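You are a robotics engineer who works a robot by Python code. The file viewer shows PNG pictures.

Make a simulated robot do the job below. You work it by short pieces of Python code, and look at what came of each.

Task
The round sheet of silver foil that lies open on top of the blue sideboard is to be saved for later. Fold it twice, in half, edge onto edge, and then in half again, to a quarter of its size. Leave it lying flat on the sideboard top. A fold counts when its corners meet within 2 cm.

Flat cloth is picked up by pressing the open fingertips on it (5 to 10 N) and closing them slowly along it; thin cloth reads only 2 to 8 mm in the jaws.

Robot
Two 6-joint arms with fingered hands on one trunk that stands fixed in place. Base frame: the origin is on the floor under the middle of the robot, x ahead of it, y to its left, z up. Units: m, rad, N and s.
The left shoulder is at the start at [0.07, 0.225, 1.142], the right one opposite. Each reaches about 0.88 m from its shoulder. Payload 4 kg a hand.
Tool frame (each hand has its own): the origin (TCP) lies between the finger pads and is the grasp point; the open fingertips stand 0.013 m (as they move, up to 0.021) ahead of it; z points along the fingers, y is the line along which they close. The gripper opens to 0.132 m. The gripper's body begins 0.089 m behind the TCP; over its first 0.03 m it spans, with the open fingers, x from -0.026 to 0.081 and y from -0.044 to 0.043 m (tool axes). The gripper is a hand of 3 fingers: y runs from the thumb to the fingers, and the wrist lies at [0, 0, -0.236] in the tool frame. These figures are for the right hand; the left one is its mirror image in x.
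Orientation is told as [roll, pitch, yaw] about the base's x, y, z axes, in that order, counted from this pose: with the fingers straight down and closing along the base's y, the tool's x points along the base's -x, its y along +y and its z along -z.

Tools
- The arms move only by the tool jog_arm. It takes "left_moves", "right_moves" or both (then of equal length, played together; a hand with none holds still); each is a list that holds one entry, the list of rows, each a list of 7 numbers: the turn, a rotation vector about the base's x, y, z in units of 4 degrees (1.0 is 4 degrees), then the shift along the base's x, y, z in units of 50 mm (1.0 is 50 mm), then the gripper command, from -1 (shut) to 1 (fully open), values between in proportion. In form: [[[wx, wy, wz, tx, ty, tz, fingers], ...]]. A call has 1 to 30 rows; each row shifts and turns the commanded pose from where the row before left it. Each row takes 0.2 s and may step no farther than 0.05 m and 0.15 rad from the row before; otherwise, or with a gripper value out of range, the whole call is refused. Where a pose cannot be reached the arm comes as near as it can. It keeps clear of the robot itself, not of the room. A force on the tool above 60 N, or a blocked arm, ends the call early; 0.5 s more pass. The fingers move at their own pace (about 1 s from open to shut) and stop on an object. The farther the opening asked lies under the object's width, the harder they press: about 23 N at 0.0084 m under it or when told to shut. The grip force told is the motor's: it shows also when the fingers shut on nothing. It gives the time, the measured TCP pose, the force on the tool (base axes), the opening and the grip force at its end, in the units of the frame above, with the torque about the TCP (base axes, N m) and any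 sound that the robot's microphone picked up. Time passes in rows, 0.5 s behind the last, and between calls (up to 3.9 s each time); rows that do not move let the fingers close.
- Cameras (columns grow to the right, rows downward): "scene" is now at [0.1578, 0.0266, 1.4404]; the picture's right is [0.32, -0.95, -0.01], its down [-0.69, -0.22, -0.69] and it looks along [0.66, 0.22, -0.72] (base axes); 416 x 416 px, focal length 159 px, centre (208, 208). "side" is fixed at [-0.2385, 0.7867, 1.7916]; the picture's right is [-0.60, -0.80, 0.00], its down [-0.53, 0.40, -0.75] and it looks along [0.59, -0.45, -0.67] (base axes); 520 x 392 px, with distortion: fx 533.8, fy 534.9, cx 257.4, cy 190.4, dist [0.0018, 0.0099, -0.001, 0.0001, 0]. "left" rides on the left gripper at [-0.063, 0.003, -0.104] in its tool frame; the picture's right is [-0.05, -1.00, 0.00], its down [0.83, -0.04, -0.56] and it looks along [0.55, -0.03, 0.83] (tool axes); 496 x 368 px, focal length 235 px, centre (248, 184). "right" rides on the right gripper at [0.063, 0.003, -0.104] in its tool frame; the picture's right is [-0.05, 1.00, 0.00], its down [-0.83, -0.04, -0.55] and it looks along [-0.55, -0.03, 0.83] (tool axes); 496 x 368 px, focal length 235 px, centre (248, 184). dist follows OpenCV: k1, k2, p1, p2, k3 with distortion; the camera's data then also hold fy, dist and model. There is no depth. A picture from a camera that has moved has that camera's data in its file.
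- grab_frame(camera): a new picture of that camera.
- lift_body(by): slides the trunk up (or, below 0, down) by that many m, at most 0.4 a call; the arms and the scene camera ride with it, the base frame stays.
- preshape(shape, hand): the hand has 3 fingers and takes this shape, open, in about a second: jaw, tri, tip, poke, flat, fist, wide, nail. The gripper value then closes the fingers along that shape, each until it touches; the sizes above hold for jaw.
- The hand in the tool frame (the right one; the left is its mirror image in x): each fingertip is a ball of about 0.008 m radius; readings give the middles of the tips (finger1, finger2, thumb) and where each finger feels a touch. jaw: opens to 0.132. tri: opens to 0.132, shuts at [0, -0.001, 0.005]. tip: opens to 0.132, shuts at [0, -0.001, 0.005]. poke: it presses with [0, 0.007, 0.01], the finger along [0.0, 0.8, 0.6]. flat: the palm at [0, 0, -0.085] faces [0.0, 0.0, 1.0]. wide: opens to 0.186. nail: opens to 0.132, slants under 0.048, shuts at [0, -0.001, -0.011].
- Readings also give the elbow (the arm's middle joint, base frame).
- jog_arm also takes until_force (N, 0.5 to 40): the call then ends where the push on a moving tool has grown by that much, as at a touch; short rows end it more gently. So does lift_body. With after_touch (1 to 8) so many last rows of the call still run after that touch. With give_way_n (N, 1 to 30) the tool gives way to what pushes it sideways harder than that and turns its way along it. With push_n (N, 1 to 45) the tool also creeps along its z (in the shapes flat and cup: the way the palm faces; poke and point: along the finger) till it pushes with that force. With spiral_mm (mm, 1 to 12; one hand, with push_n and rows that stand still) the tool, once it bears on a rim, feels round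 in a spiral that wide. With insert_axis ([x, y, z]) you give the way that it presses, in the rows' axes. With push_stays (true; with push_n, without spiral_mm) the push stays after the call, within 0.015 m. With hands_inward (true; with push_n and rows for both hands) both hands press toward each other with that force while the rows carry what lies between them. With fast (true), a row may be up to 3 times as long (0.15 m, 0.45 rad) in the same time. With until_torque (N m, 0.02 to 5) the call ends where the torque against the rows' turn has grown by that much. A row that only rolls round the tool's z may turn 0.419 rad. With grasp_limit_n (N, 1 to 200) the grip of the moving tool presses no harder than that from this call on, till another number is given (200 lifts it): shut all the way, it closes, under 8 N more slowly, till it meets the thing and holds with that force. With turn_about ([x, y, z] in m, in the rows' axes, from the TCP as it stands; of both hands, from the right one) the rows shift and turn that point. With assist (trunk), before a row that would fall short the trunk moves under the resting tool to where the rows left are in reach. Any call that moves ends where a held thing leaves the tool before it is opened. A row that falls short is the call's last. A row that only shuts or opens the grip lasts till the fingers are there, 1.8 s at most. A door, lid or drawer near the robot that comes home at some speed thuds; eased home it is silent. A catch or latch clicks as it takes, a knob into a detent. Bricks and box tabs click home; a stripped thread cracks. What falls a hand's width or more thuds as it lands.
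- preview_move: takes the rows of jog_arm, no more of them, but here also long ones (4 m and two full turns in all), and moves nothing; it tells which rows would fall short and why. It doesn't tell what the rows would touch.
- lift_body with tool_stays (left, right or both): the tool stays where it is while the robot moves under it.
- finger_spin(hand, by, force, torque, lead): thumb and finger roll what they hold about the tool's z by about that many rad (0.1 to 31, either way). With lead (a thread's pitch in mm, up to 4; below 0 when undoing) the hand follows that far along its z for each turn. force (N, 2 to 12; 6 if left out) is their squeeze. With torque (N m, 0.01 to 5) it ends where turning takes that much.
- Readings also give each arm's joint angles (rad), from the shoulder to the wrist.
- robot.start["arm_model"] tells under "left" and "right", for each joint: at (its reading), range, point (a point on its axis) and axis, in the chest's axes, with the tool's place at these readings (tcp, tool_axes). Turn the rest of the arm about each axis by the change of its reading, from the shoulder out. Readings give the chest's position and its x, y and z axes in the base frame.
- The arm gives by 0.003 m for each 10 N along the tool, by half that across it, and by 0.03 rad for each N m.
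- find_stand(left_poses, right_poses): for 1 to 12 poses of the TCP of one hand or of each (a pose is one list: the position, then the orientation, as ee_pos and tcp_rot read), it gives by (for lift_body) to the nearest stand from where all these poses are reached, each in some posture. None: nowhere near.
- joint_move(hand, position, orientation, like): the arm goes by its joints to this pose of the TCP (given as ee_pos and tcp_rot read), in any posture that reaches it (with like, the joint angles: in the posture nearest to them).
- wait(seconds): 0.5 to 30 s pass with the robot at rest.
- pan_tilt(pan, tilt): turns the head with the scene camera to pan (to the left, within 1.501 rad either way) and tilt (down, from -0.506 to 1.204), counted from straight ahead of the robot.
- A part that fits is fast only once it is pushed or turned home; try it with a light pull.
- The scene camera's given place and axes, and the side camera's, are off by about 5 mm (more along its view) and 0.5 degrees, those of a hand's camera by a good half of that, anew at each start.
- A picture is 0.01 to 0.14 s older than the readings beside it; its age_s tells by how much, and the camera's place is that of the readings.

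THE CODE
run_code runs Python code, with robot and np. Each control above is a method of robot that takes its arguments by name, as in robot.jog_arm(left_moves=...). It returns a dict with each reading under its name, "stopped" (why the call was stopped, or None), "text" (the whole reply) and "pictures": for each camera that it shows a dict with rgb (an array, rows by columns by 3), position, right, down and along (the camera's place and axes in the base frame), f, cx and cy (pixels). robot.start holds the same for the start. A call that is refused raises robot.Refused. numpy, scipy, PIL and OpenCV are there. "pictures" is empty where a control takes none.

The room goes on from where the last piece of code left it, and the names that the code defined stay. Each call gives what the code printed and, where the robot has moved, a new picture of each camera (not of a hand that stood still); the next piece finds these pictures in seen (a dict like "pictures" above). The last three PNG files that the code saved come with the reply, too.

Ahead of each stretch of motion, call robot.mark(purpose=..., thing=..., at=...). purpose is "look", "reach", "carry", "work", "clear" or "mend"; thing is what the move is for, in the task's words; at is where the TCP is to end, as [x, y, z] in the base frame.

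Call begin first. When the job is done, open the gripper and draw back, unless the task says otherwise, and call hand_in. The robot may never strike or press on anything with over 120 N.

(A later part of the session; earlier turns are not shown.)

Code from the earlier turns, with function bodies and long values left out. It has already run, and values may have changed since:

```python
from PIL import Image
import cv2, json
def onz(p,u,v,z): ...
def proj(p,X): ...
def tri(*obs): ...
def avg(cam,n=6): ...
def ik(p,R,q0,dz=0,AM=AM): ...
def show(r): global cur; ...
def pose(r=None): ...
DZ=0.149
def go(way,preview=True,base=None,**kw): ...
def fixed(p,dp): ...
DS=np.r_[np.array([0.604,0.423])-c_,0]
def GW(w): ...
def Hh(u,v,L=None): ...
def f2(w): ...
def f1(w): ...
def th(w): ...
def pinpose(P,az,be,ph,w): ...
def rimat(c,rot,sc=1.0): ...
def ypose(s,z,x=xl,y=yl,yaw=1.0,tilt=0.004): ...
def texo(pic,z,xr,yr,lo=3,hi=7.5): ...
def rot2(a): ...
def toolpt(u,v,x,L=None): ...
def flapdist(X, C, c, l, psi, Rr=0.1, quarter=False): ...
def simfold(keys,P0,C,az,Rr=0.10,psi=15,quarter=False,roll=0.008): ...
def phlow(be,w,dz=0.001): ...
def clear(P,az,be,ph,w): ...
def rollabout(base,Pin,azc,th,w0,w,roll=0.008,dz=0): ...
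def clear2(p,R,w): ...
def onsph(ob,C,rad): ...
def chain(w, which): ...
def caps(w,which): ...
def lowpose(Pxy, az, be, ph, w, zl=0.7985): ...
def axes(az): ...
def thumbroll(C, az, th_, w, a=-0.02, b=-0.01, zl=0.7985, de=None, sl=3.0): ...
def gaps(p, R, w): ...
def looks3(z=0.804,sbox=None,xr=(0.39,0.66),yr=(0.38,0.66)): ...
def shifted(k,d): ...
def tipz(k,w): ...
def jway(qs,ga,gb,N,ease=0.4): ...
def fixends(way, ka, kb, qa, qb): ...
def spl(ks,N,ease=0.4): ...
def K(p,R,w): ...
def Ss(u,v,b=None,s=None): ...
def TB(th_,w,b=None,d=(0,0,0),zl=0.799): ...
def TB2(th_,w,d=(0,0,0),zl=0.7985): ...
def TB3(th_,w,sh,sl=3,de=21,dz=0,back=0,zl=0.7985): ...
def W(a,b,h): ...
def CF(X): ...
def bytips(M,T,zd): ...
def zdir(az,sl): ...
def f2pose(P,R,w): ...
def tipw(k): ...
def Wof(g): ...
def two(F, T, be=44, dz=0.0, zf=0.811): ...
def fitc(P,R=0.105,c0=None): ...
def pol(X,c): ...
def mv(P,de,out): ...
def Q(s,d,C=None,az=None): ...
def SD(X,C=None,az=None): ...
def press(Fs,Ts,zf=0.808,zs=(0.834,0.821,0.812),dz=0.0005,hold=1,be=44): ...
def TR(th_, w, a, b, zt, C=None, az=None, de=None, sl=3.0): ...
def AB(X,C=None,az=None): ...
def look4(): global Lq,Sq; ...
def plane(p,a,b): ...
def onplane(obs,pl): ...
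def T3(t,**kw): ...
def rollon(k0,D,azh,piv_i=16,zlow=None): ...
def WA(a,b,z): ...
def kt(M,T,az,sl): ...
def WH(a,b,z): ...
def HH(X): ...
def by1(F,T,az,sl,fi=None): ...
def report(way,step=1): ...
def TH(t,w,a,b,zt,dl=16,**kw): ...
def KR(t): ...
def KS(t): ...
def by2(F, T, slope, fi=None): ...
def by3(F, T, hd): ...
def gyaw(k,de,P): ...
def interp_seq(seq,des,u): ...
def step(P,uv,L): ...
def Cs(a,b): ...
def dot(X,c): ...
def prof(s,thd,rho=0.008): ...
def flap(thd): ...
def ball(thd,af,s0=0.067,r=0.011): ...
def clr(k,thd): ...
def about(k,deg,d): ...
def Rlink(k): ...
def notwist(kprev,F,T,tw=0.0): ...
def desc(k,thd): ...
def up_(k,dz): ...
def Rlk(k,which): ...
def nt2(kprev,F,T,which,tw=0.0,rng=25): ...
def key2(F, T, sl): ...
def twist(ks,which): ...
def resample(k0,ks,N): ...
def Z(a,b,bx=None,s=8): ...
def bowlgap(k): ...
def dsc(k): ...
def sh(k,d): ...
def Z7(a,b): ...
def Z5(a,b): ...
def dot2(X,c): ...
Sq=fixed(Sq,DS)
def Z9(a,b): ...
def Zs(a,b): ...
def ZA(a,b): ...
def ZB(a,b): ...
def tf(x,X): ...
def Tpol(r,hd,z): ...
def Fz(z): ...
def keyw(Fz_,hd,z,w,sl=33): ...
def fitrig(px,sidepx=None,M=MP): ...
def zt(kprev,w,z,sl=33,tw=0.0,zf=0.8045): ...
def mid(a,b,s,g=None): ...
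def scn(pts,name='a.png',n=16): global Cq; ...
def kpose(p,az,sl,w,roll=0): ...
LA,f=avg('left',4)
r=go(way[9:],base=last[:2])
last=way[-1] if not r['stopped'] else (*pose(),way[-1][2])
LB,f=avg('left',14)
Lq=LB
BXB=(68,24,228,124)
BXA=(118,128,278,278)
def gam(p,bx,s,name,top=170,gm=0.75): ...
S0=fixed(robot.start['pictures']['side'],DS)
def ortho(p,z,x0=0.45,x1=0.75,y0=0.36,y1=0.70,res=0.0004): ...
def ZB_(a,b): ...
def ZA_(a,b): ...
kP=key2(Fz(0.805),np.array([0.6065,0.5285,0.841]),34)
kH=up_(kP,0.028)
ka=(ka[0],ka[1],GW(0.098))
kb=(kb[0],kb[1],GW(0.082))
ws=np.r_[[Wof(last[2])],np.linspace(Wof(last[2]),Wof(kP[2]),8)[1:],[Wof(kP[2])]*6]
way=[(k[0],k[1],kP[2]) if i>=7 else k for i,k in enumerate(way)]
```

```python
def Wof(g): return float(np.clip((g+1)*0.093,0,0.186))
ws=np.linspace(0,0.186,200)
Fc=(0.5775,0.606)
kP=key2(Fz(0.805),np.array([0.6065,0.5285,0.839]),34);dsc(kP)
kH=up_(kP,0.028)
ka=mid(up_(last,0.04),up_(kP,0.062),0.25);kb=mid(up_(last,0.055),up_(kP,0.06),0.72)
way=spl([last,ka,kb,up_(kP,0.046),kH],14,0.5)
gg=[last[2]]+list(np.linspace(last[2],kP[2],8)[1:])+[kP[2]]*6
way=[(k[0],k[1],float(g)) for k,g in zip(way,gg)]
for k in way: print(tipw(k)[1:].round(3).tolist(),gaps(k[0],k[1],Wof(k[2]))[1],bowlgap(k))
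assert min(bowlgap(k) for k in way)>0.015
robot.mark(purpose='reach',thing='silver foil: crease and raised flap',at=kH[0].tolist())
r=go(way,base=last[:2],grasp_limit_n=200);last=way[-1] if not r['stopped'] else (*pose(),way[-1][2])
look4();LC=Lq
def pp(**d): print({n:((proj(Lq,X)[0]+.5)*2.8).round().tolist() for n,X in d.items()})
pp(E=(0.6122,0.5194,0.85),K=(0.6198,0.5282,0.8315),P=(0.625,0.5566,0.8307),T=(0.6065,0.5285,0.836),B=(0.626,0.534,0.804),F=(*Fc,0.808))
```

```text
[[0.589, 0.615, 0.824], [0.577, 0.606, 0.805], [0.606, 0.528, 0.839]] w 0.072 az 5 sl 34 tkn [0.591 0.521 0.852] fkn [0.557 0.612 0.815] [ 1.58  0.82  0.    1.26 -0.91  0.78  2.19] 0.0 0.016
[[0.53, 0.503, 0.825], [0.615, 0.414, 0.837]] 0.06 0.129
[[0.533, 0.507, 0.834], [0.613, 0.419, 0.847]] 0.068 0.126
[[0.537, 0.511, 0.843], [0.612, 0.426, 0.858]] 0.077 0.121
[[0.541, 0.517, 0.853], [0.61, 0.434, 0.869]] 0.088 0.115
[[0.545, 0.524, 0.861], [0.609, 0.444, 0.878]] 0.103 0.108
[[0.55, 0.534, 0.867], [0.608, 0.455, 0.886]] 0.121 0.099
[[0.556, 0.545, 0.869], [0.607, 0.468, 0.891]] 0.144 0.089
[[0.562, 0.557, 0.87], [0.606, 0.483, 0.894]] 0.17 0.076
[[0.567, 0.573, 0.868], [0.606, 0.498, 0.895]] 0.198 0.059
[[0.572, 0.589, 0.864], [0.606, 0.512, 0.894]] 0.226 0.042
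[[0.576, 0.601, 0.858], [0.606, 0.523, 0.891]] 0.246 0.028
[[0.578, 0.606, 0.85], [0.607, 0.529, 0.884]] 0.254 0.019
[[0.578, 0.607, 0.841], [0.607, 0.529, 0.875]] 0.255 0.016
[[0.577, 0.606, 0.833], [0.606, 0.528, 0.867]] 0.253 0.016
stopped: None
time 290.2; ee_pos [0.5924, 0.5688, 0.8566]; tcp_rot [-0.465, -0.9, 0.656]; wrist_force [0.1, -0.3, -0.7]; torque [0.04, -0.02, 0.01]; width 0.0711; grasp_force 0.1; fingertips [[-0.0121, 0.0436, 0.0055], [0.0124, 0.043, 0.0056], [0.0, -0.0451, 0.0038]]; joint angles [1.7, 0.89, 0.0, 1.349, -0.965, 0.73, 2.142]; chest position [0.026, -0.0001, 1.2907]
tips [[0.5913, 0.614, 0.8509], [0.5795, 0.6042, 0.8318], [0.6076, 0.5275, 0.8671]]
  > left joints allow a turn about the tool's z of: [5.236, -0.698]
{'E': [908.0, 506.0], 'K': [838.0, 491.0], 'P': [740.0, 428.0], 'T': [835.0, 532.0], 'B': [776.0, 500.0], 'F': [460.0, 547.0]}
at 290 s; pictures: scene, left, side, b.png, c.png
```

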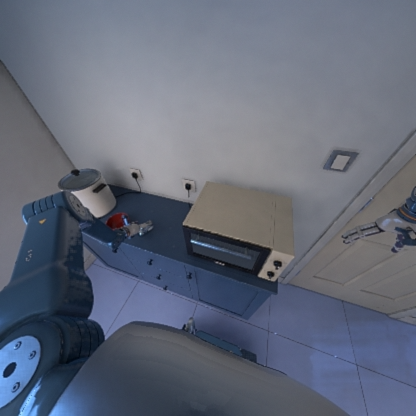

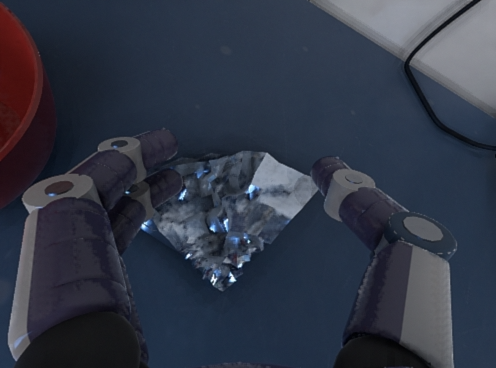

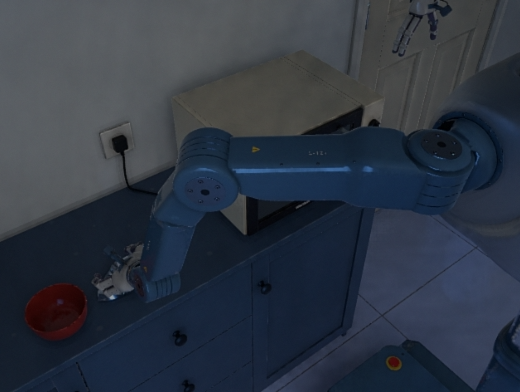

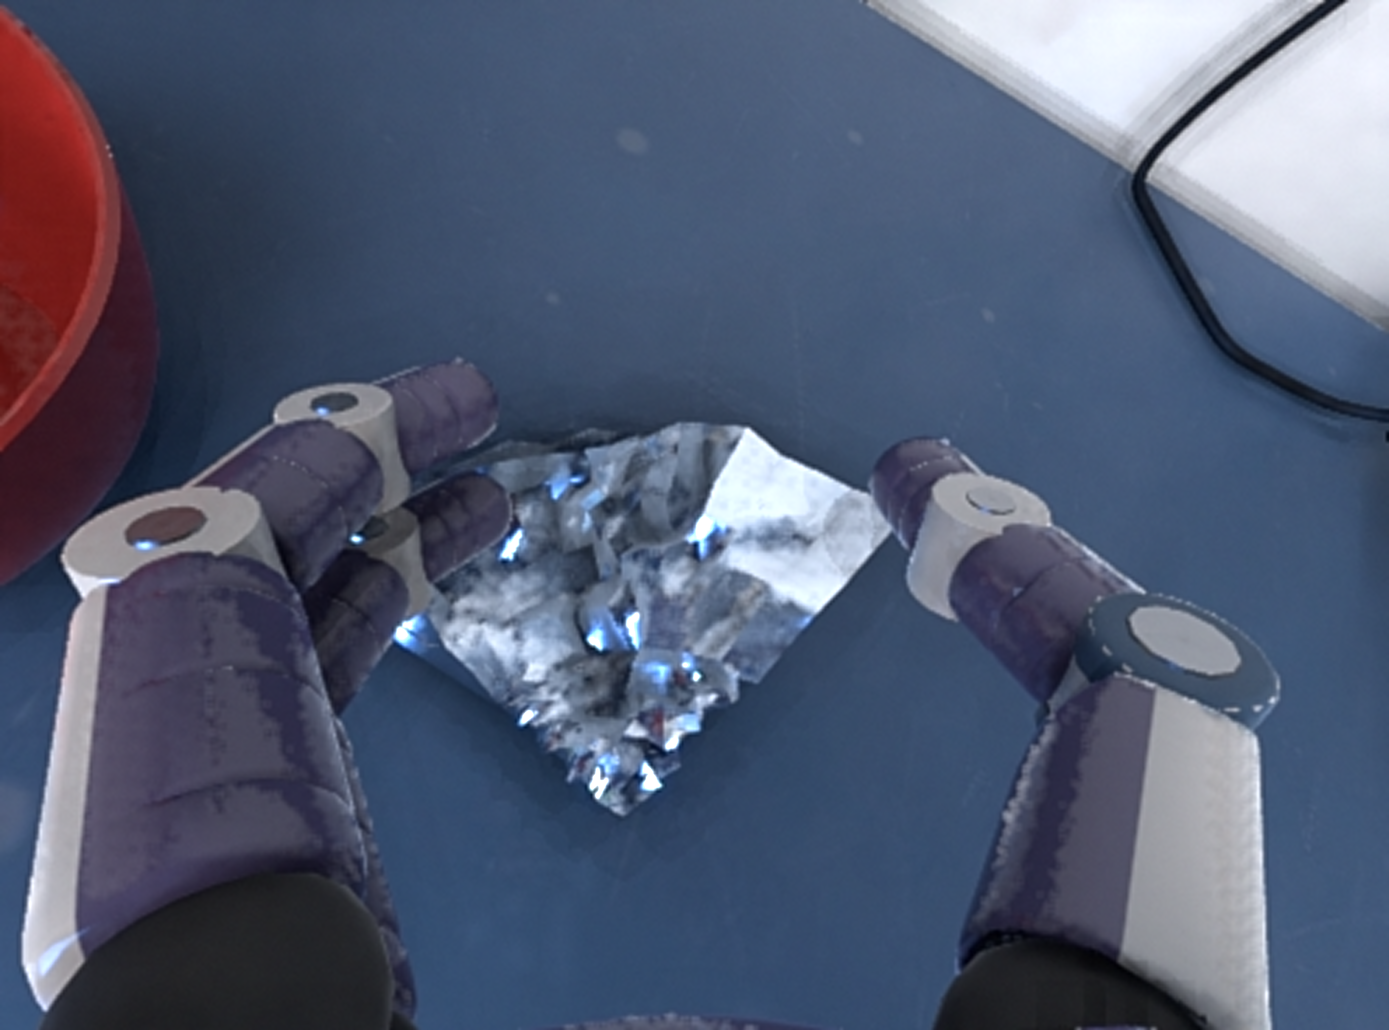

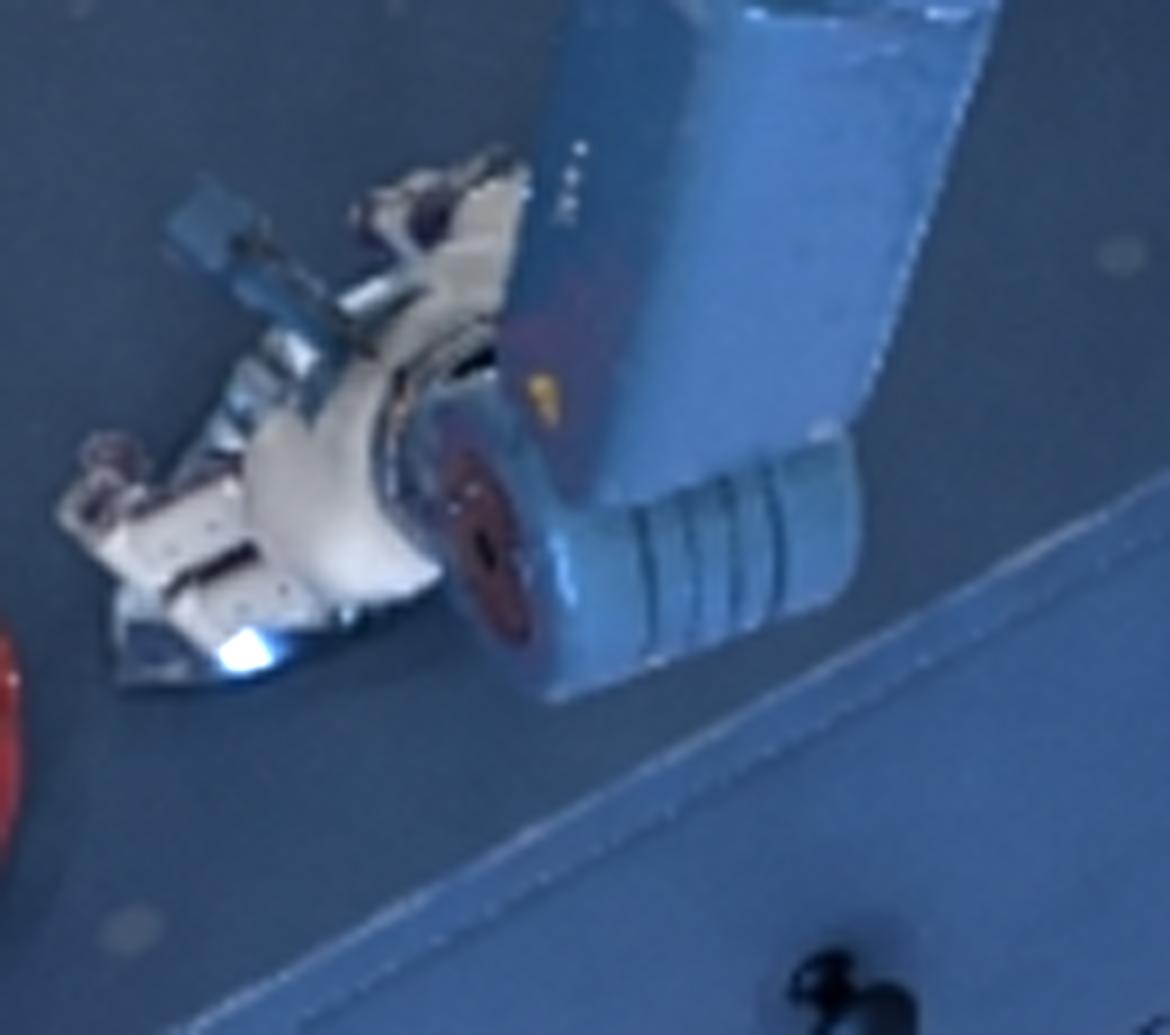

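```python
w=Wof(last[2])
way=[up_(kP,z) for z in (0.022,0.016,0.011,0.007,0.0035,0.001,0.0)]
ks=[kP]
for z in (0.834,0.829,0.824):
    k=zt(ks[-1],w,z,sl=33,zf=0.805);ks.append((k[0],k[1],last[2]))
way+=ks[1:];dsc(way[-1])
robot.mark(purpose='work',thing='silver foil: lay the flap down on the lower layer',at=way[-1][0].tolist())
r=go(way,base=last[:2],grasp_limit_n=4);last=way[-1] if not r['stopped'] else (*pose(),way[-1][2])
look4()
pp(E=(0.6122,0.5194,0.85),K=(0.6198,0.5282,0.8315),P=(0.625,0.5566,0.8307),B=(0.626,0.534,0.804),A=(0.5338,0.5537,0.8207))
```

```text
[[0.59, 0.611, 0.825], [0.577, 0.606, 0.805], [0.607, 0.524, 0.824]] w 0.072 az 12 sl 33 tkn [0.591 0.513 0.836] fkn [0.557 0.61  0.816] [ 1.56  0.76  0.    1.31 -0.67  0.82  1.88] 0.0 0.024
stopped: None
time 292.7; ee_pos [0.5905, 0.5646, 0.8246]; tcp_rot [-0.169, -0.986, 0.417]; wrist_force [-0.2, -1.3, 9.3]; torque [0.33, 0.07, 0.03]; width 0.0707; grasp_force 0.0; fingertips [[-0.0121, 0.0436, 0.0055], [0.0121, 0.0413, 0.0045], [0.0, -0.0451, 0.0038]]; joint angles [1.564, 0.764, 0.0, 1.316, -0.667, 0.81, 1.874]; chest position [0.0237, -0.0013, 1.2916]
tips [[0.5893, 0.6101, 0.8276], [0.5769, 0.6023, 0.8082], [0.6058, 0.5221, 0.8267]]
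  > left_touch: [-, [0.0156, 0.0442, 0.0145], -]
  > left joints allow a turn about the tool's z of: [4.887, -1.047]
{'E': [1012.0, 402.0], 'K': [919.0, 408.0], 'P': [787.0, 343.0], 'B': [849.0, 442.0], 'A': [648.0, 829.0]}
at 293 s; pictures: scene, left, side, b.png, c.png
```

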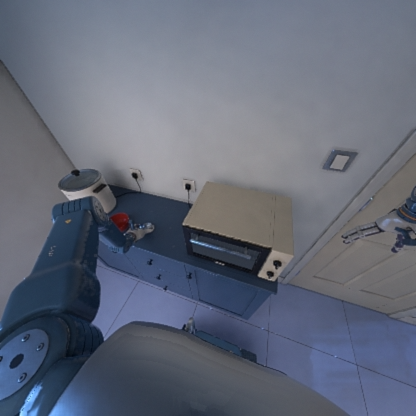

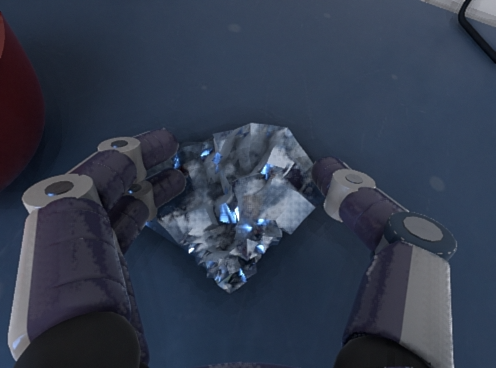

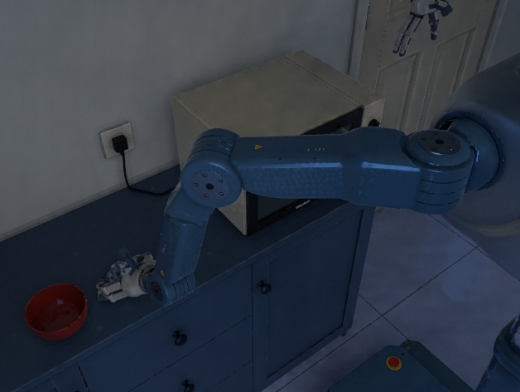

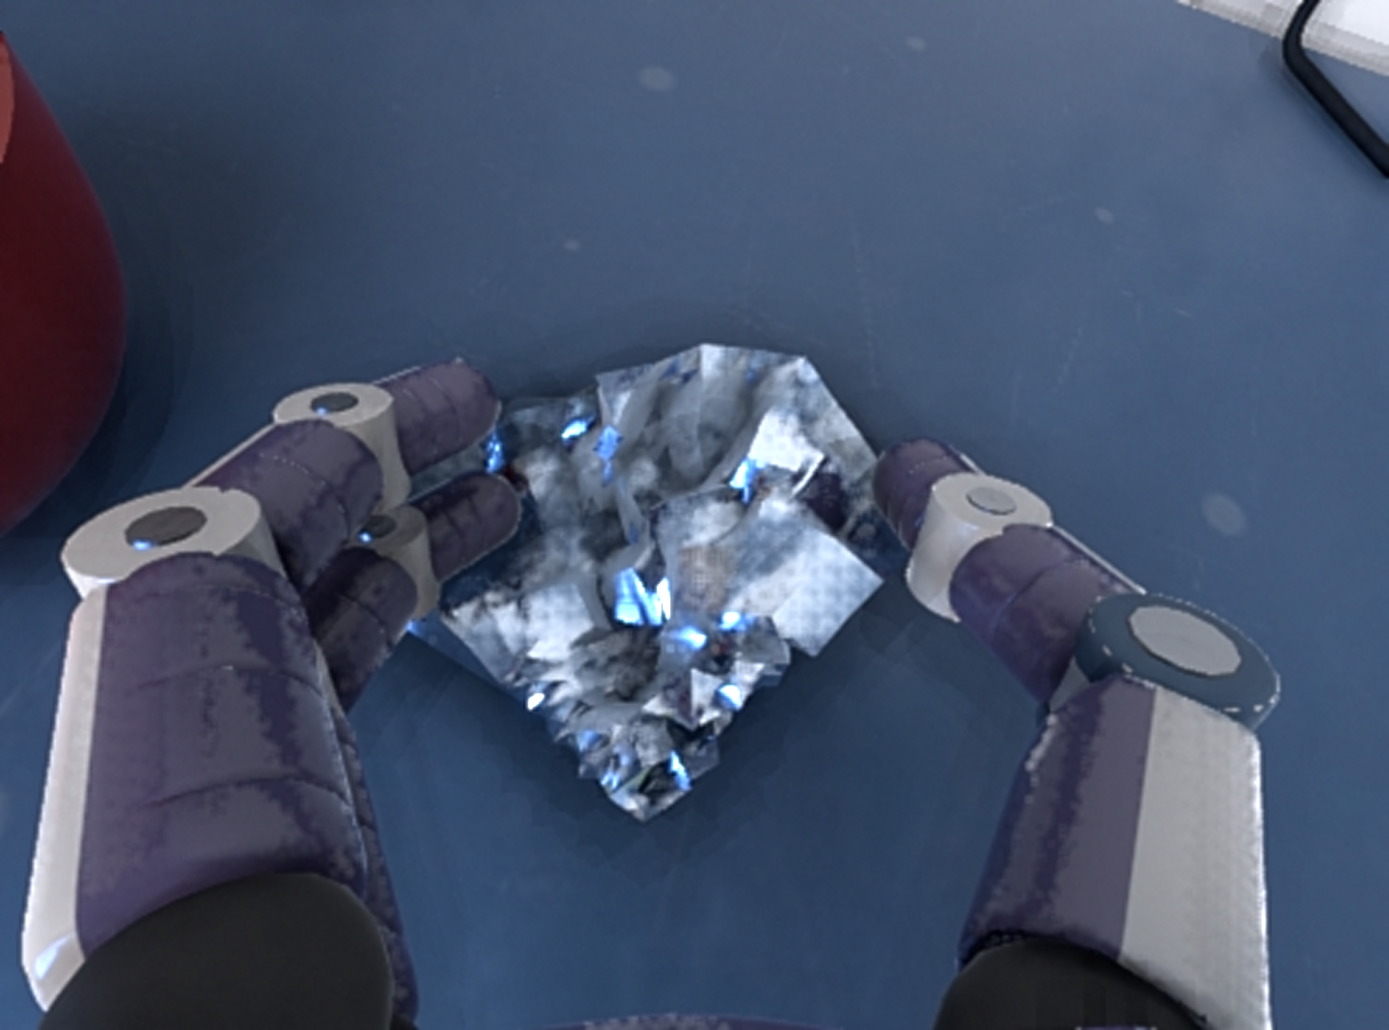

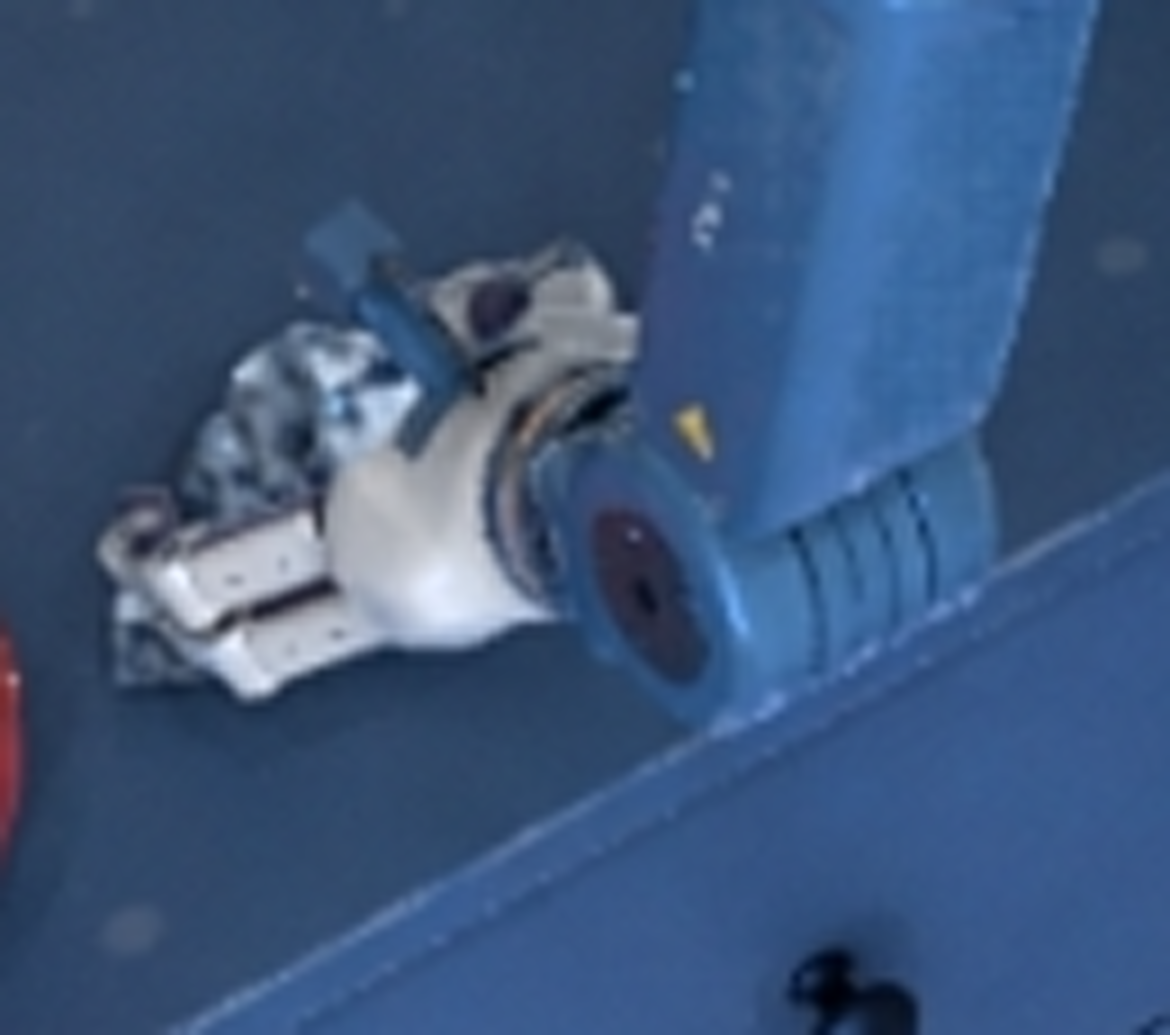

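```python
Lq,f=avg('left',12)
BX=(225,110,365,250);gam(Lq,BX,8,'b.png',top=150)
for z in (0.805,0.815,0.825,0.835): print(z,[onz(*Hh(*p),z).round(3).tolist() for p in [(806,357),(877,458),(884,580),(815,657),(702,344),(597,375),(643,823)]])
print(tri(Hh(806,357),Ss(295,325)),tri(Hh(702,344),Ss(232,372)),tri(Hh(884,580),Ss(418,385)))
scn(np.array([(0.626,0.534,0.804),(0.625,0.5566,0.8307),(0.6058, 0.5221, 0.8267),(0.607,0.512,0.812),(0.58,0.53,0.835),(0.6,0.536,0.804)]))
```

```text
0.805 [[0.645, 0.549, 0.805], [0.624, 0.527, 0.805], [0.594, 0.519, 0.805], [0.573, 0.53, 0.805], [0.638, 0.575, 0.805], [0.62, 0.595, 0.805], [0.534, 0.553, 0.805]]
0.815 [[0.636, 0.55, 0.815], [0.617, 0.529, 0.815], [0.59, 0.523, 0.815], [0.57, 0.533, 0.815], [0.63, 0.574, 0.815], [0.613, 0.592, 0.815], [0.534, 0.554, 0.815]]
0.825 [[0.628, 0.551, 0.825], [0.61, 0.532, 0.825], [0.585, 0.526, 0.825], [0.568, 0.535, 0.825], [0.622, 0.573, 0.825], [0.607, 0.59, 0.825], [0.534, 0.555, 0.825]]
0.835 [[0.62, 0.552, 0.835], [0.603, 0.535, 0.835], [0.581, 0.529, 0.835], [0.565, 0.538, 0.835], [0.614, 0.572, 0.835], [0.6, 0.587, 0.835], [0.535, 0.556, 0.835]]
(array([0.62375108, 0.55245798, 0.83193668]), [0.0012663075309593628, 0.001266307530959161]) (array([0.61886404, 0.57256178, 0.83181283]), [0.001508014659391815, 0.0015080146593917257]) (array([0.57234825, 0.53840445, 0.85177131]), [0.003225810827478116, 0.0032258108274782933])
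at 293 s; pictures: b.png, a.png
```

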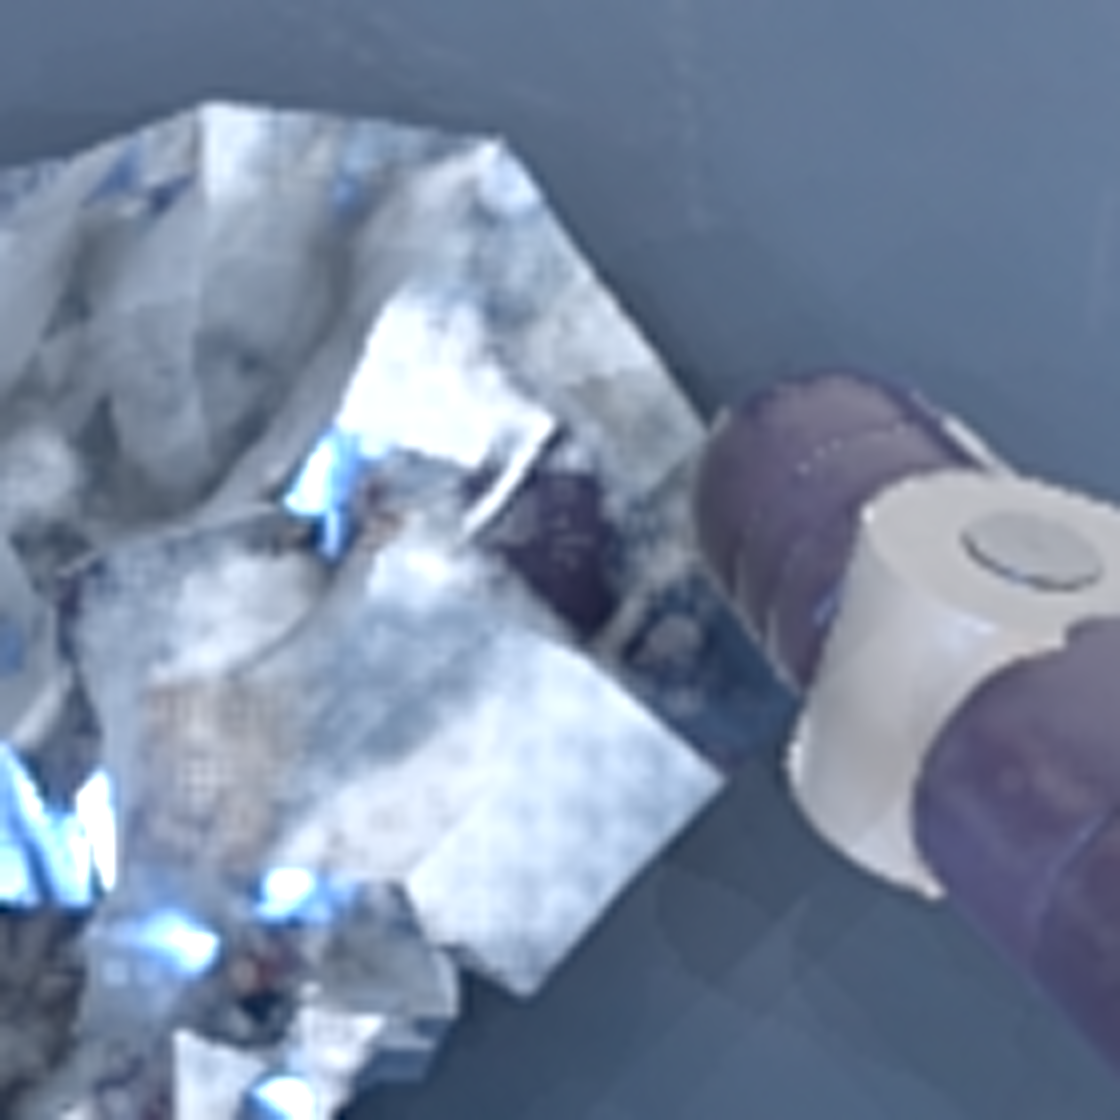

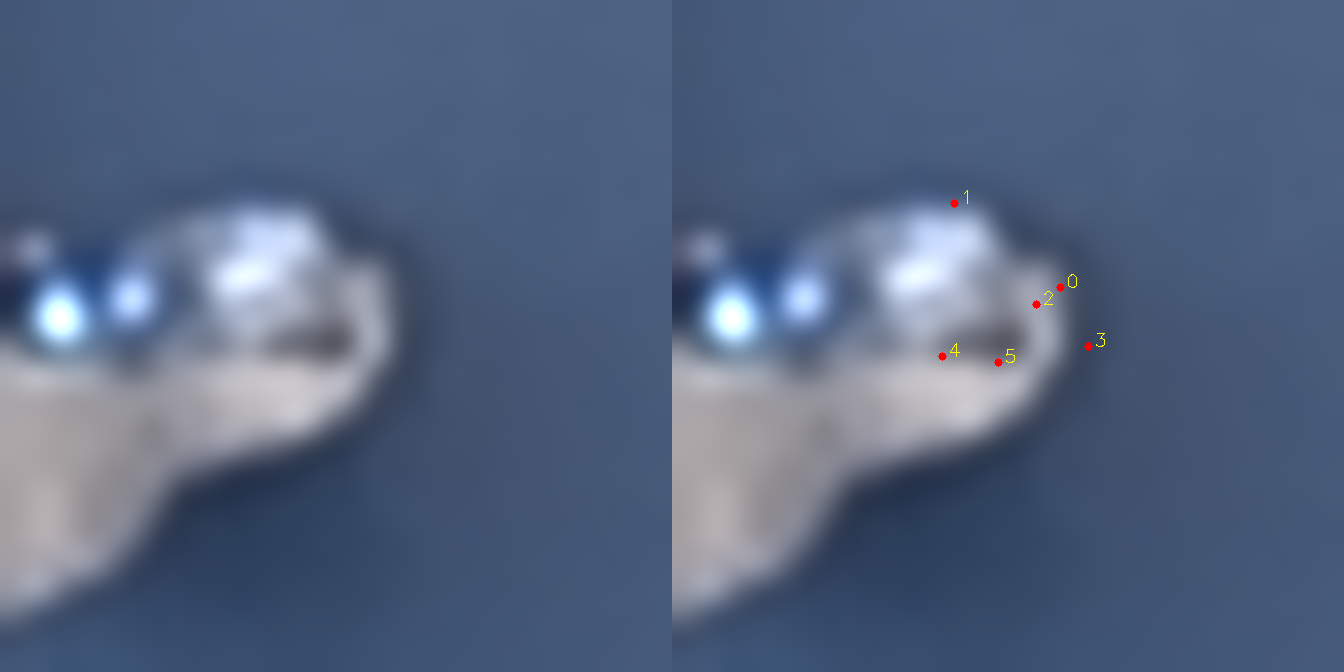

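```python
w=Wof(last[2]);ks=[last]
for z in (0.819,0.814,0.810,0.8068):
    k=zt(ks[-1],w,z,sl=33,zf=0.805,tw=0.3);ks.append((k[0],k[1],last[2]))
way=ks[1:]
k=zt(ks[-1],w-0.0045,0.8065,sl=33,zf=0.805,tw=1.0);way+=[mid(ks[-1],k,0.5),k,k]
dsc(ks[-1]);dsc(way[-1])
robot.mark(purpose='work',thing="silver foil: bring the flap's corner onto the lower corner",at=way[-1][0].tolist())
r=go(way,base=last[:2],grasp_limit_n=4);last=way[-1] if not r['stopped'] else (*pose(),way[-1][2])
look4();gam(Lq,BX,8,'a.png',top=150)
```

```text
[[0.591, 0.608, 0.825], [0.577, 0.606, 0.805], [0.609, 0.522, 0.807]] w 0.072 az 21 sl 33 tkn [0.595 0.51  0.818] fkn [0.558 0.608 0.818] [ 1.54  0.69  0.    1.34 -0.4   0.83  1.57] 0.0 0.031
[[0.591, 0.609, 0.825], [0.577, 0.606, 0.805], [0.613, 0.529, 0.806]] w 0.067 az 25 sl 33 tkn [0.6   0.514 0.817] fkn [0.558 0.608 0.818] [ 1.55  0.66  0.    1.35 -0.28  0.82  1.54] 0.0 0.03
stopped: None
time 294.3; ee_pos [0.5949, 0.5648, 0.8162]; tcp_rot [0.19, -0.987, 0.202]; wrist_force [0.1, -0.1, 7.7]; torque [0.19, 0.01, -0.01]; width 0.0623; grasp_force 1.2; fingertips [[-0.0126, 0.0375, 0.0056], [0.0117, 0.0435, 0.0054], [-0.0009, -0.0385, 0.0045]]; joint angles [1.55, 0.66, 0.0, 1.347, -0.284, 0.819, 1.539]; chest position [0.0242, -0.0008, 1.2915]
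tips [[0.5928, 0.603, 0.8276], [0.5774, 0.6059, 0.808], [0.6124, 0.5307, 0.8105]]
  > left_touch: [-, [0.0162, 0.0441, 0.0139], [0.0041, -0.0426, 0.0137]]
  > left joints allow a turn about the tool's z of: [4.538, -1.396]
at 294 s; pictures: scene, left, side, b.png, c.png, a.png
```

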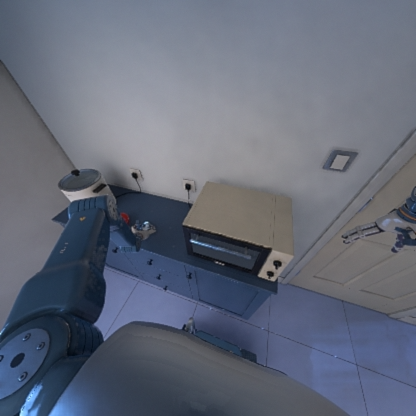

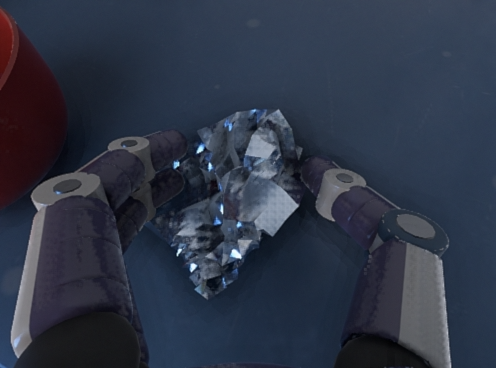

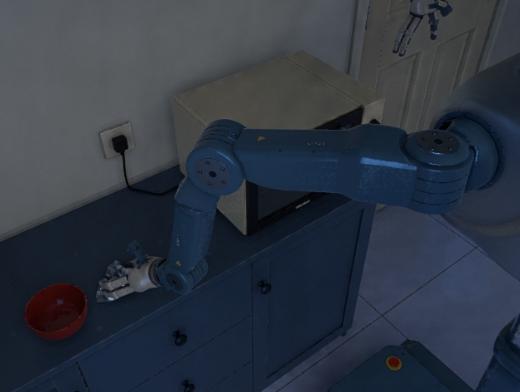

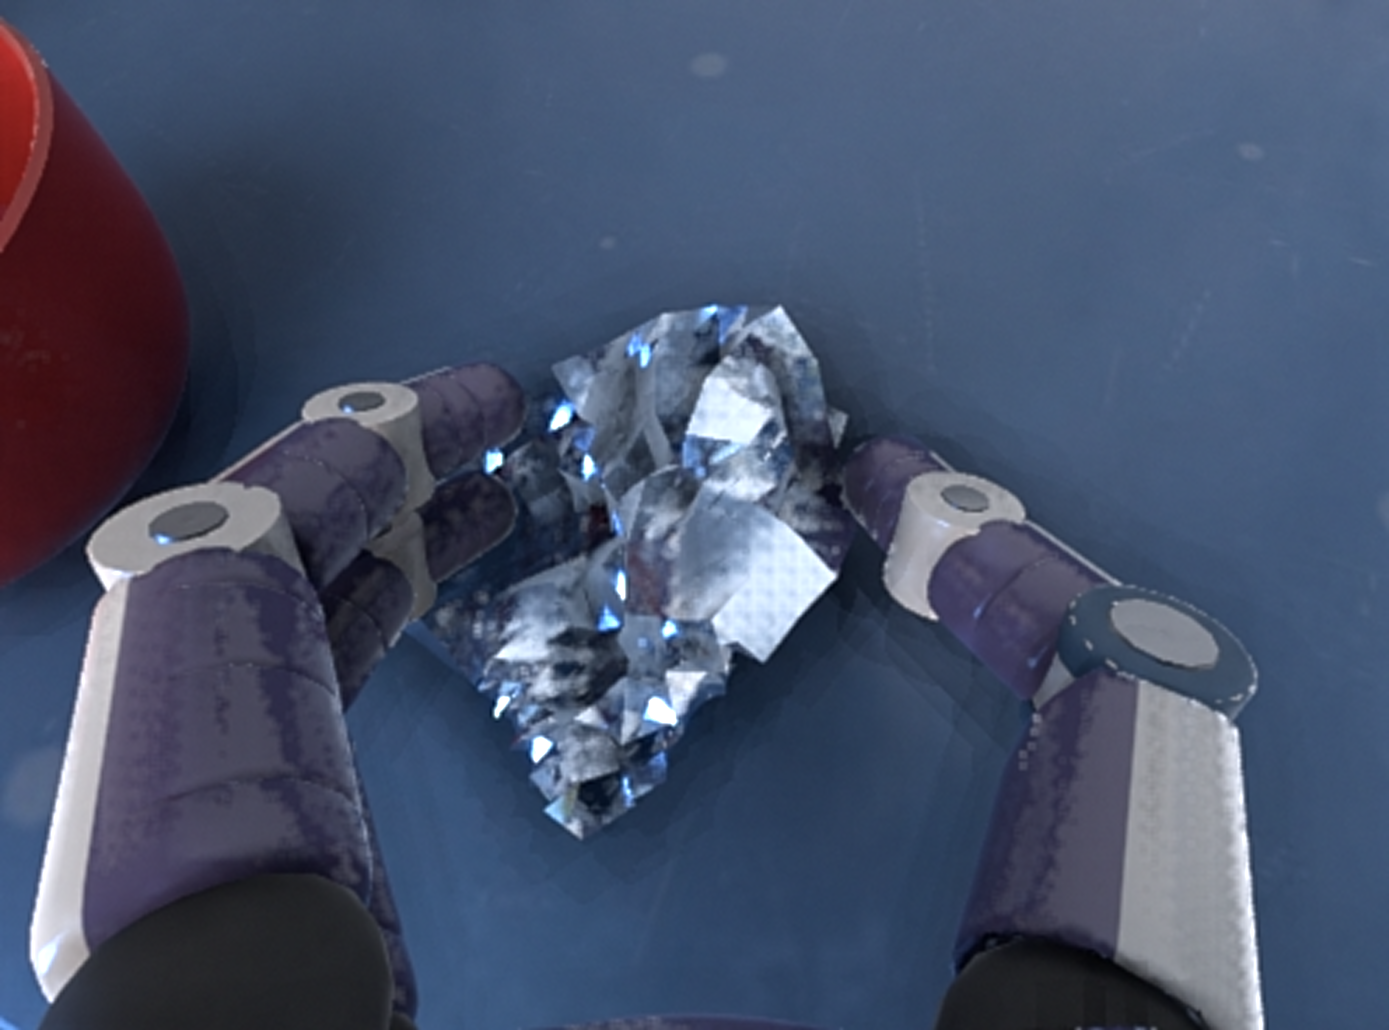

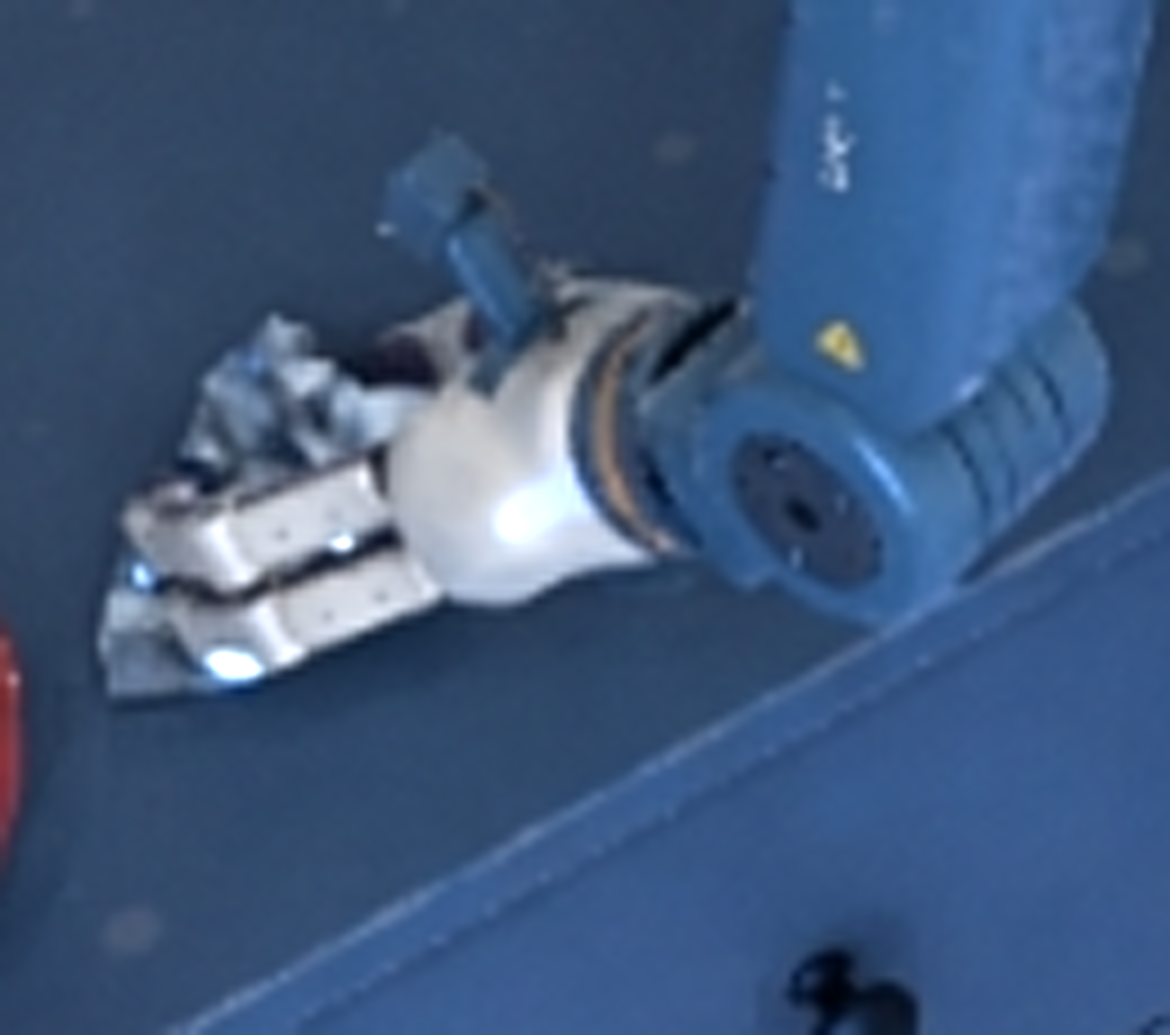

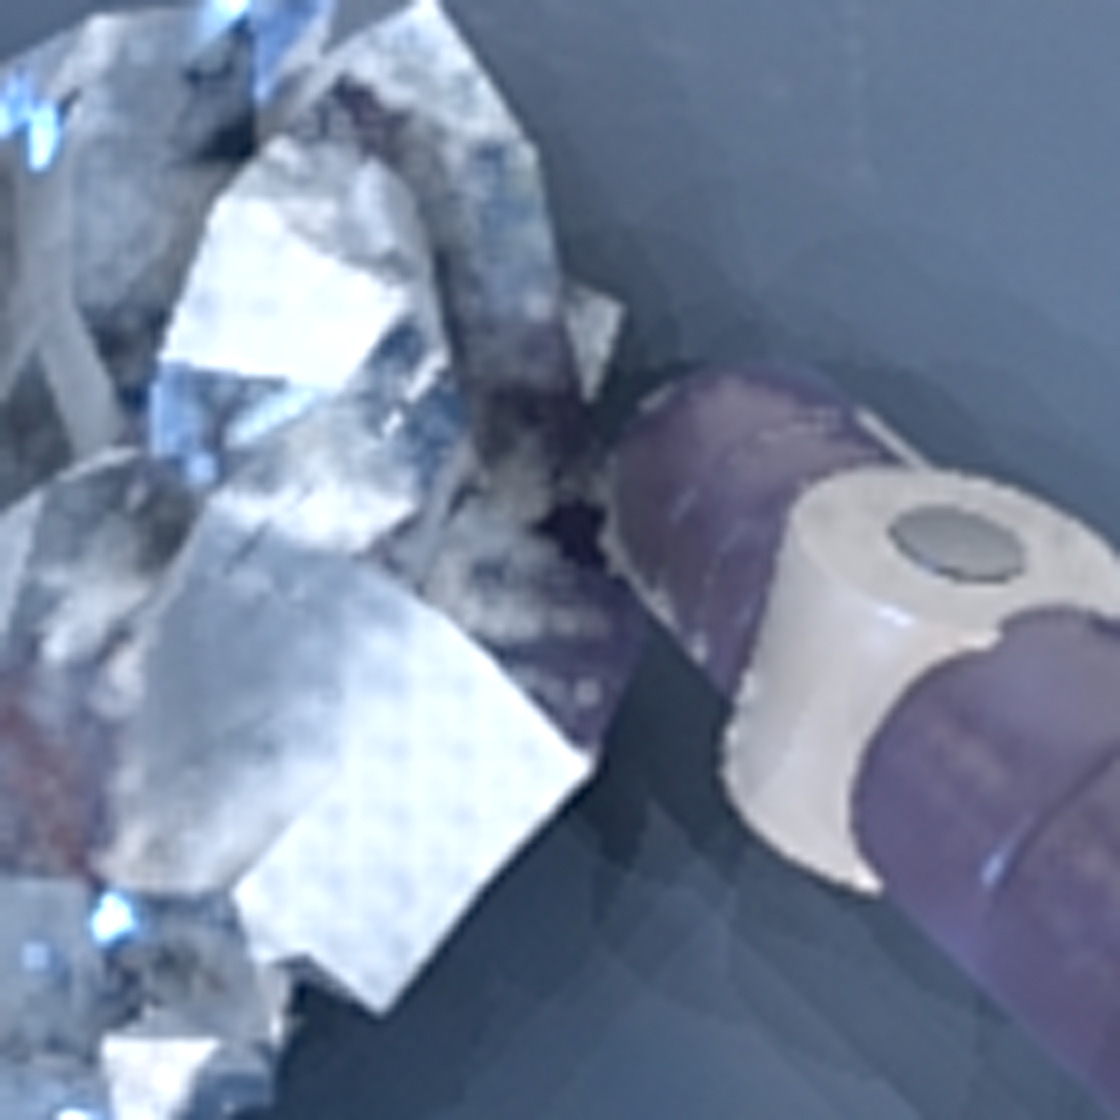

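```python
for z in (0.803,0.808,0.815,0.825,0.835): print(z,[onz(*Z(*p),z).round(3).tolist() for p in [(625,305),(592,398),(650,595),(610,480),(560,290),(535,148),(590,765),(385,1015)]])
print(tri(Hh(781,305),Ss(275,312)),tri(Hh(664,312),Ss(205,372)),tri(Hh(553,365),Ss(178,452)))
```

```text
0.803 [[0.627, 0.543, 0.803], [0.618, 0.543, 0.803], [0.604, 0.534, 0.803], [0.612, 0.54, 0.803], [0.626, 0.548, 0.803], [0.638, 0.554, 0.803], [0.591, 0.535, 0.803], [0.57, 0.542, 0.803]]
0.808 [[0.623, 0.543, 0.808], [0.615, 0.543, 0.808], [0.602, 0.535, 0.808], [0.609, 0.54, 0.808], [0.623, 0.548, 0.808], [0.634, 0.553, 0.808], [0.589, 0.535, 0.808], [0.569, 0.542, 0.808]]
0.815 [[0.619, 0.543, 0.815], [0.611, 0.542, 0.815], [0.599, 0.535, 0.815], [0.606, 0.54, 0.815], [0.618, 0.547, 0.815], [0.629, 0.552, 0.815], [0.586, 0.535, 0.815], [0.568, 0.541, 0.815]]
0.825 [[0.612, 0.542, 0.825], [0.605, 0.542, 0.825], [0.594, 0.535, 0.825], [0.6, 0.539, 0.825], [0.612, 0.546, 0.825], [0.622, 0.551, 0.825], [0.583, 0.535, 0.825], [0.566, 0.541, 0.825]]
0.835 [[0.606, 0.542, 0.835], [0.599, 0.542, 0.835], [0.589, 0.535, 0.835], [0.595, 0.539, 0.835], [0.606, 0.545, 0.835], [0.614, 0.55, 0.835], [0.579, 0.535, 0.835], [0.564, 0.541, 0.835]]
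(array([0.61919487, 0.55775148, 0.84334997]), [0.0023466354085271562, 0.0023466354085271823]) (array([0.61815509, 0.57900585, 0.83538523]), [0.0027997774920257815, 0.0027997774920255273]) (array([0.60244608, 0.59488952, 0.83154048]), [0.0021062687328591055, 0.0021062687328591])
at 294 s; pictures: none, as the robot has not moved
```

```python
print(tri(Hh(583,839),Ss(0,0))[0] if 0 else [onz(*Hh(583,839),z).round(3) for z in (0.815,0.822,0.83)])
def rotF(p,deg,c,d=(0,0)):
    a=np.radians(deg);M_=np.array([[np.cos(a),-np.sin(a)],[np.sin(a),np.cos(a)]]);return M_@(np.array(p[:2])-c)+c+d
c=np.array([0.5775,0.606])
for deg in (0,-20,-35):
  print('foil turned',deg,[rotF(p,deg,c).round(3).tolist() for p in [(0.535,0.558),(0.625,0.543),(0.561,0.641)]])
  for sl in (35,45,55):
    out=[]
    for T,z in [((0.577,0.546),0.82),((0.577,0.546),0.806),((0.610,0.541),0.806)]:
        k=key2(np.r_[rotF((0.543,0.556),deg,c),0.805],np.r_[rotF(T,deg,c),z],sl);q,e=ik(k[0],k[1],np.array(cur['left_joint angles']),DZ);zz=k[1][:,2]
        out.append((round(np.degrees(np.arctan2(zz[1],zz[0]))),q[4:].round(2).tolist(),round(e,4),gaps(k[0],k[1],Wof(k[2]))[1]))
    print(sl,out)
print([j['range'] for j in robot.start['arm_model']['left']['joints']] if 'joints' in robot.start['arm_model']['left'] else robot.start['arm_model']['left'])
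```

```text
[array([0.532, 0.558, 0.815]), array([0.533, 0.557, 0.822]), array([0.534, 0.555, 0.83 ])]
foil turned 0 [[0.535, 0.558], [0.625, 0.543], [0.561, 0.641]]
35 [(58, [0.66, 0.86, 1.62], np.float64(0.0), 0.082), (74, [1.18, 0.82, 0.94], np.float64(0.0), 0.047), (78, [1.36, 0.81, 0.98], np.float64(0.0), 0.042)]
45 [(51, [0.48, 0.65, 1.61], np.float64(0.0), 0.12), (74, [1.24, 0.65, 0.8], np.float64(0.0), 0.075), (78, [1.45, 0.65, 0.83], np.float64(0.0), 0.071)]
55 [(40, [0.32, 0.38, 1.6], np.float64(0.0), 0.164), (74, [1.45, 0.48, 0.51], np.float64(0.0), 0.109), (78, [1.68, 0.51, 0.53], np.float64(0.0), 0.105)]
foil turned -20 [[0.521, 0.575], [0.601, 0.531], [0.574, 0.645]]
35 [(38, [0.03, 0.93, 1.69], np.float64(0.0), 0.168), (54, [0.49, 0.89, 1.19], np.float64(0.0), 0.109), (58, [0.64, 0.86, 1.31], np.float64(0.0), 0.085)]
45 [(31, [-0.14, 0.65, 1.67], np.float64(0.0), 0.194), (54, [0.51, 0.67, 1.06], np.float64(0.0), 0.123), (58, [0.68, 0.64, 1.18], np.float64(0.0), 0.103)]
55 [(20, [-0.44, 0.31, 1.85], np.float64(0.0), 0.227), (54, [0.68, 0.44, 0.82], np.float64(0.0), 0.144), (58, [0.87, 0.42, 0.91], np.float64(0.0), 0.129)]
foil turned -35 [[0.515, 0.591], [0.58, 0.527], [0.584, 0.644]]
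35 [(23, [-0.43, 0.89, 1.72], np.float64(0.0), 0.23), (39, [0.03, 0.93, 1.22], np.float64(0.0), 0.176), (43, [0.16, 0.92, 1.38], np.float64(0.0), 0.148)]
45 [(16, [-0.66, 0.57, 1.8], np.float64(0.0), 0.248), (39, [0.05, 0.67, 1.11], np.float64(0.0), 0.18), (43, [0.19, 0.67, 1.27], np.float64(0.0), 0.155)]
55 [(5, [-1.29, 0.3, 2.38], np.float64(0.0), 0.264), (39, [0.18, 0.4, 0.92], np.float64(0.0), 0.19), (43, [0.33, 0.41, 1.07], np.float64(0.0), 0.168)]
{'at': [2.32879, 0.41993, 0.0, 1.12102, -0.29845, -1.15907, 1.36293], 'range': [[-1.15192, 2.96706], [-0.40143, 2.56563], [0.0, 0.0], [0.03491, 2.51327], [-2.86234, 2.86234], [-2.00713, 2.00713], [-3.00197, 3.00197]], 'point': [[0.048, 0.155, 0.0014], [0.048, 0.225, 0.0014], [0.111, 0.2644, 0.0633], [0.279, 0.3565, 0.1865], [0.3804, 0.3855, 0.1762], [0.5778, 0.4238, 0.0977], [0.5801, 0.4235, 0.0428]], 'axis': [[0.0, -1.0, 0.0], [-0.7013, 0.0, 0.7129], [0.0, 0.0, 0.0], [-0.2907, 0.9131, -0.2859], [-0.9145, -0.1773, 0.3636], [0.1951, -0.9807, 0.0126], [-0.0412, 0.0046, 0.9991]], 'slides': [False, False, False, False, False, False, False], 'tcp': [0.5875, 0.4227, -0.1384], 'tool_axes': [[-0.9991, 0.0111, -0.0413], [0.0113, 0.9999, -0.0041], [0.0412, -0.0046, -0.9991]]}
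at 294 s; pictures: none, as the robot has not moved
```

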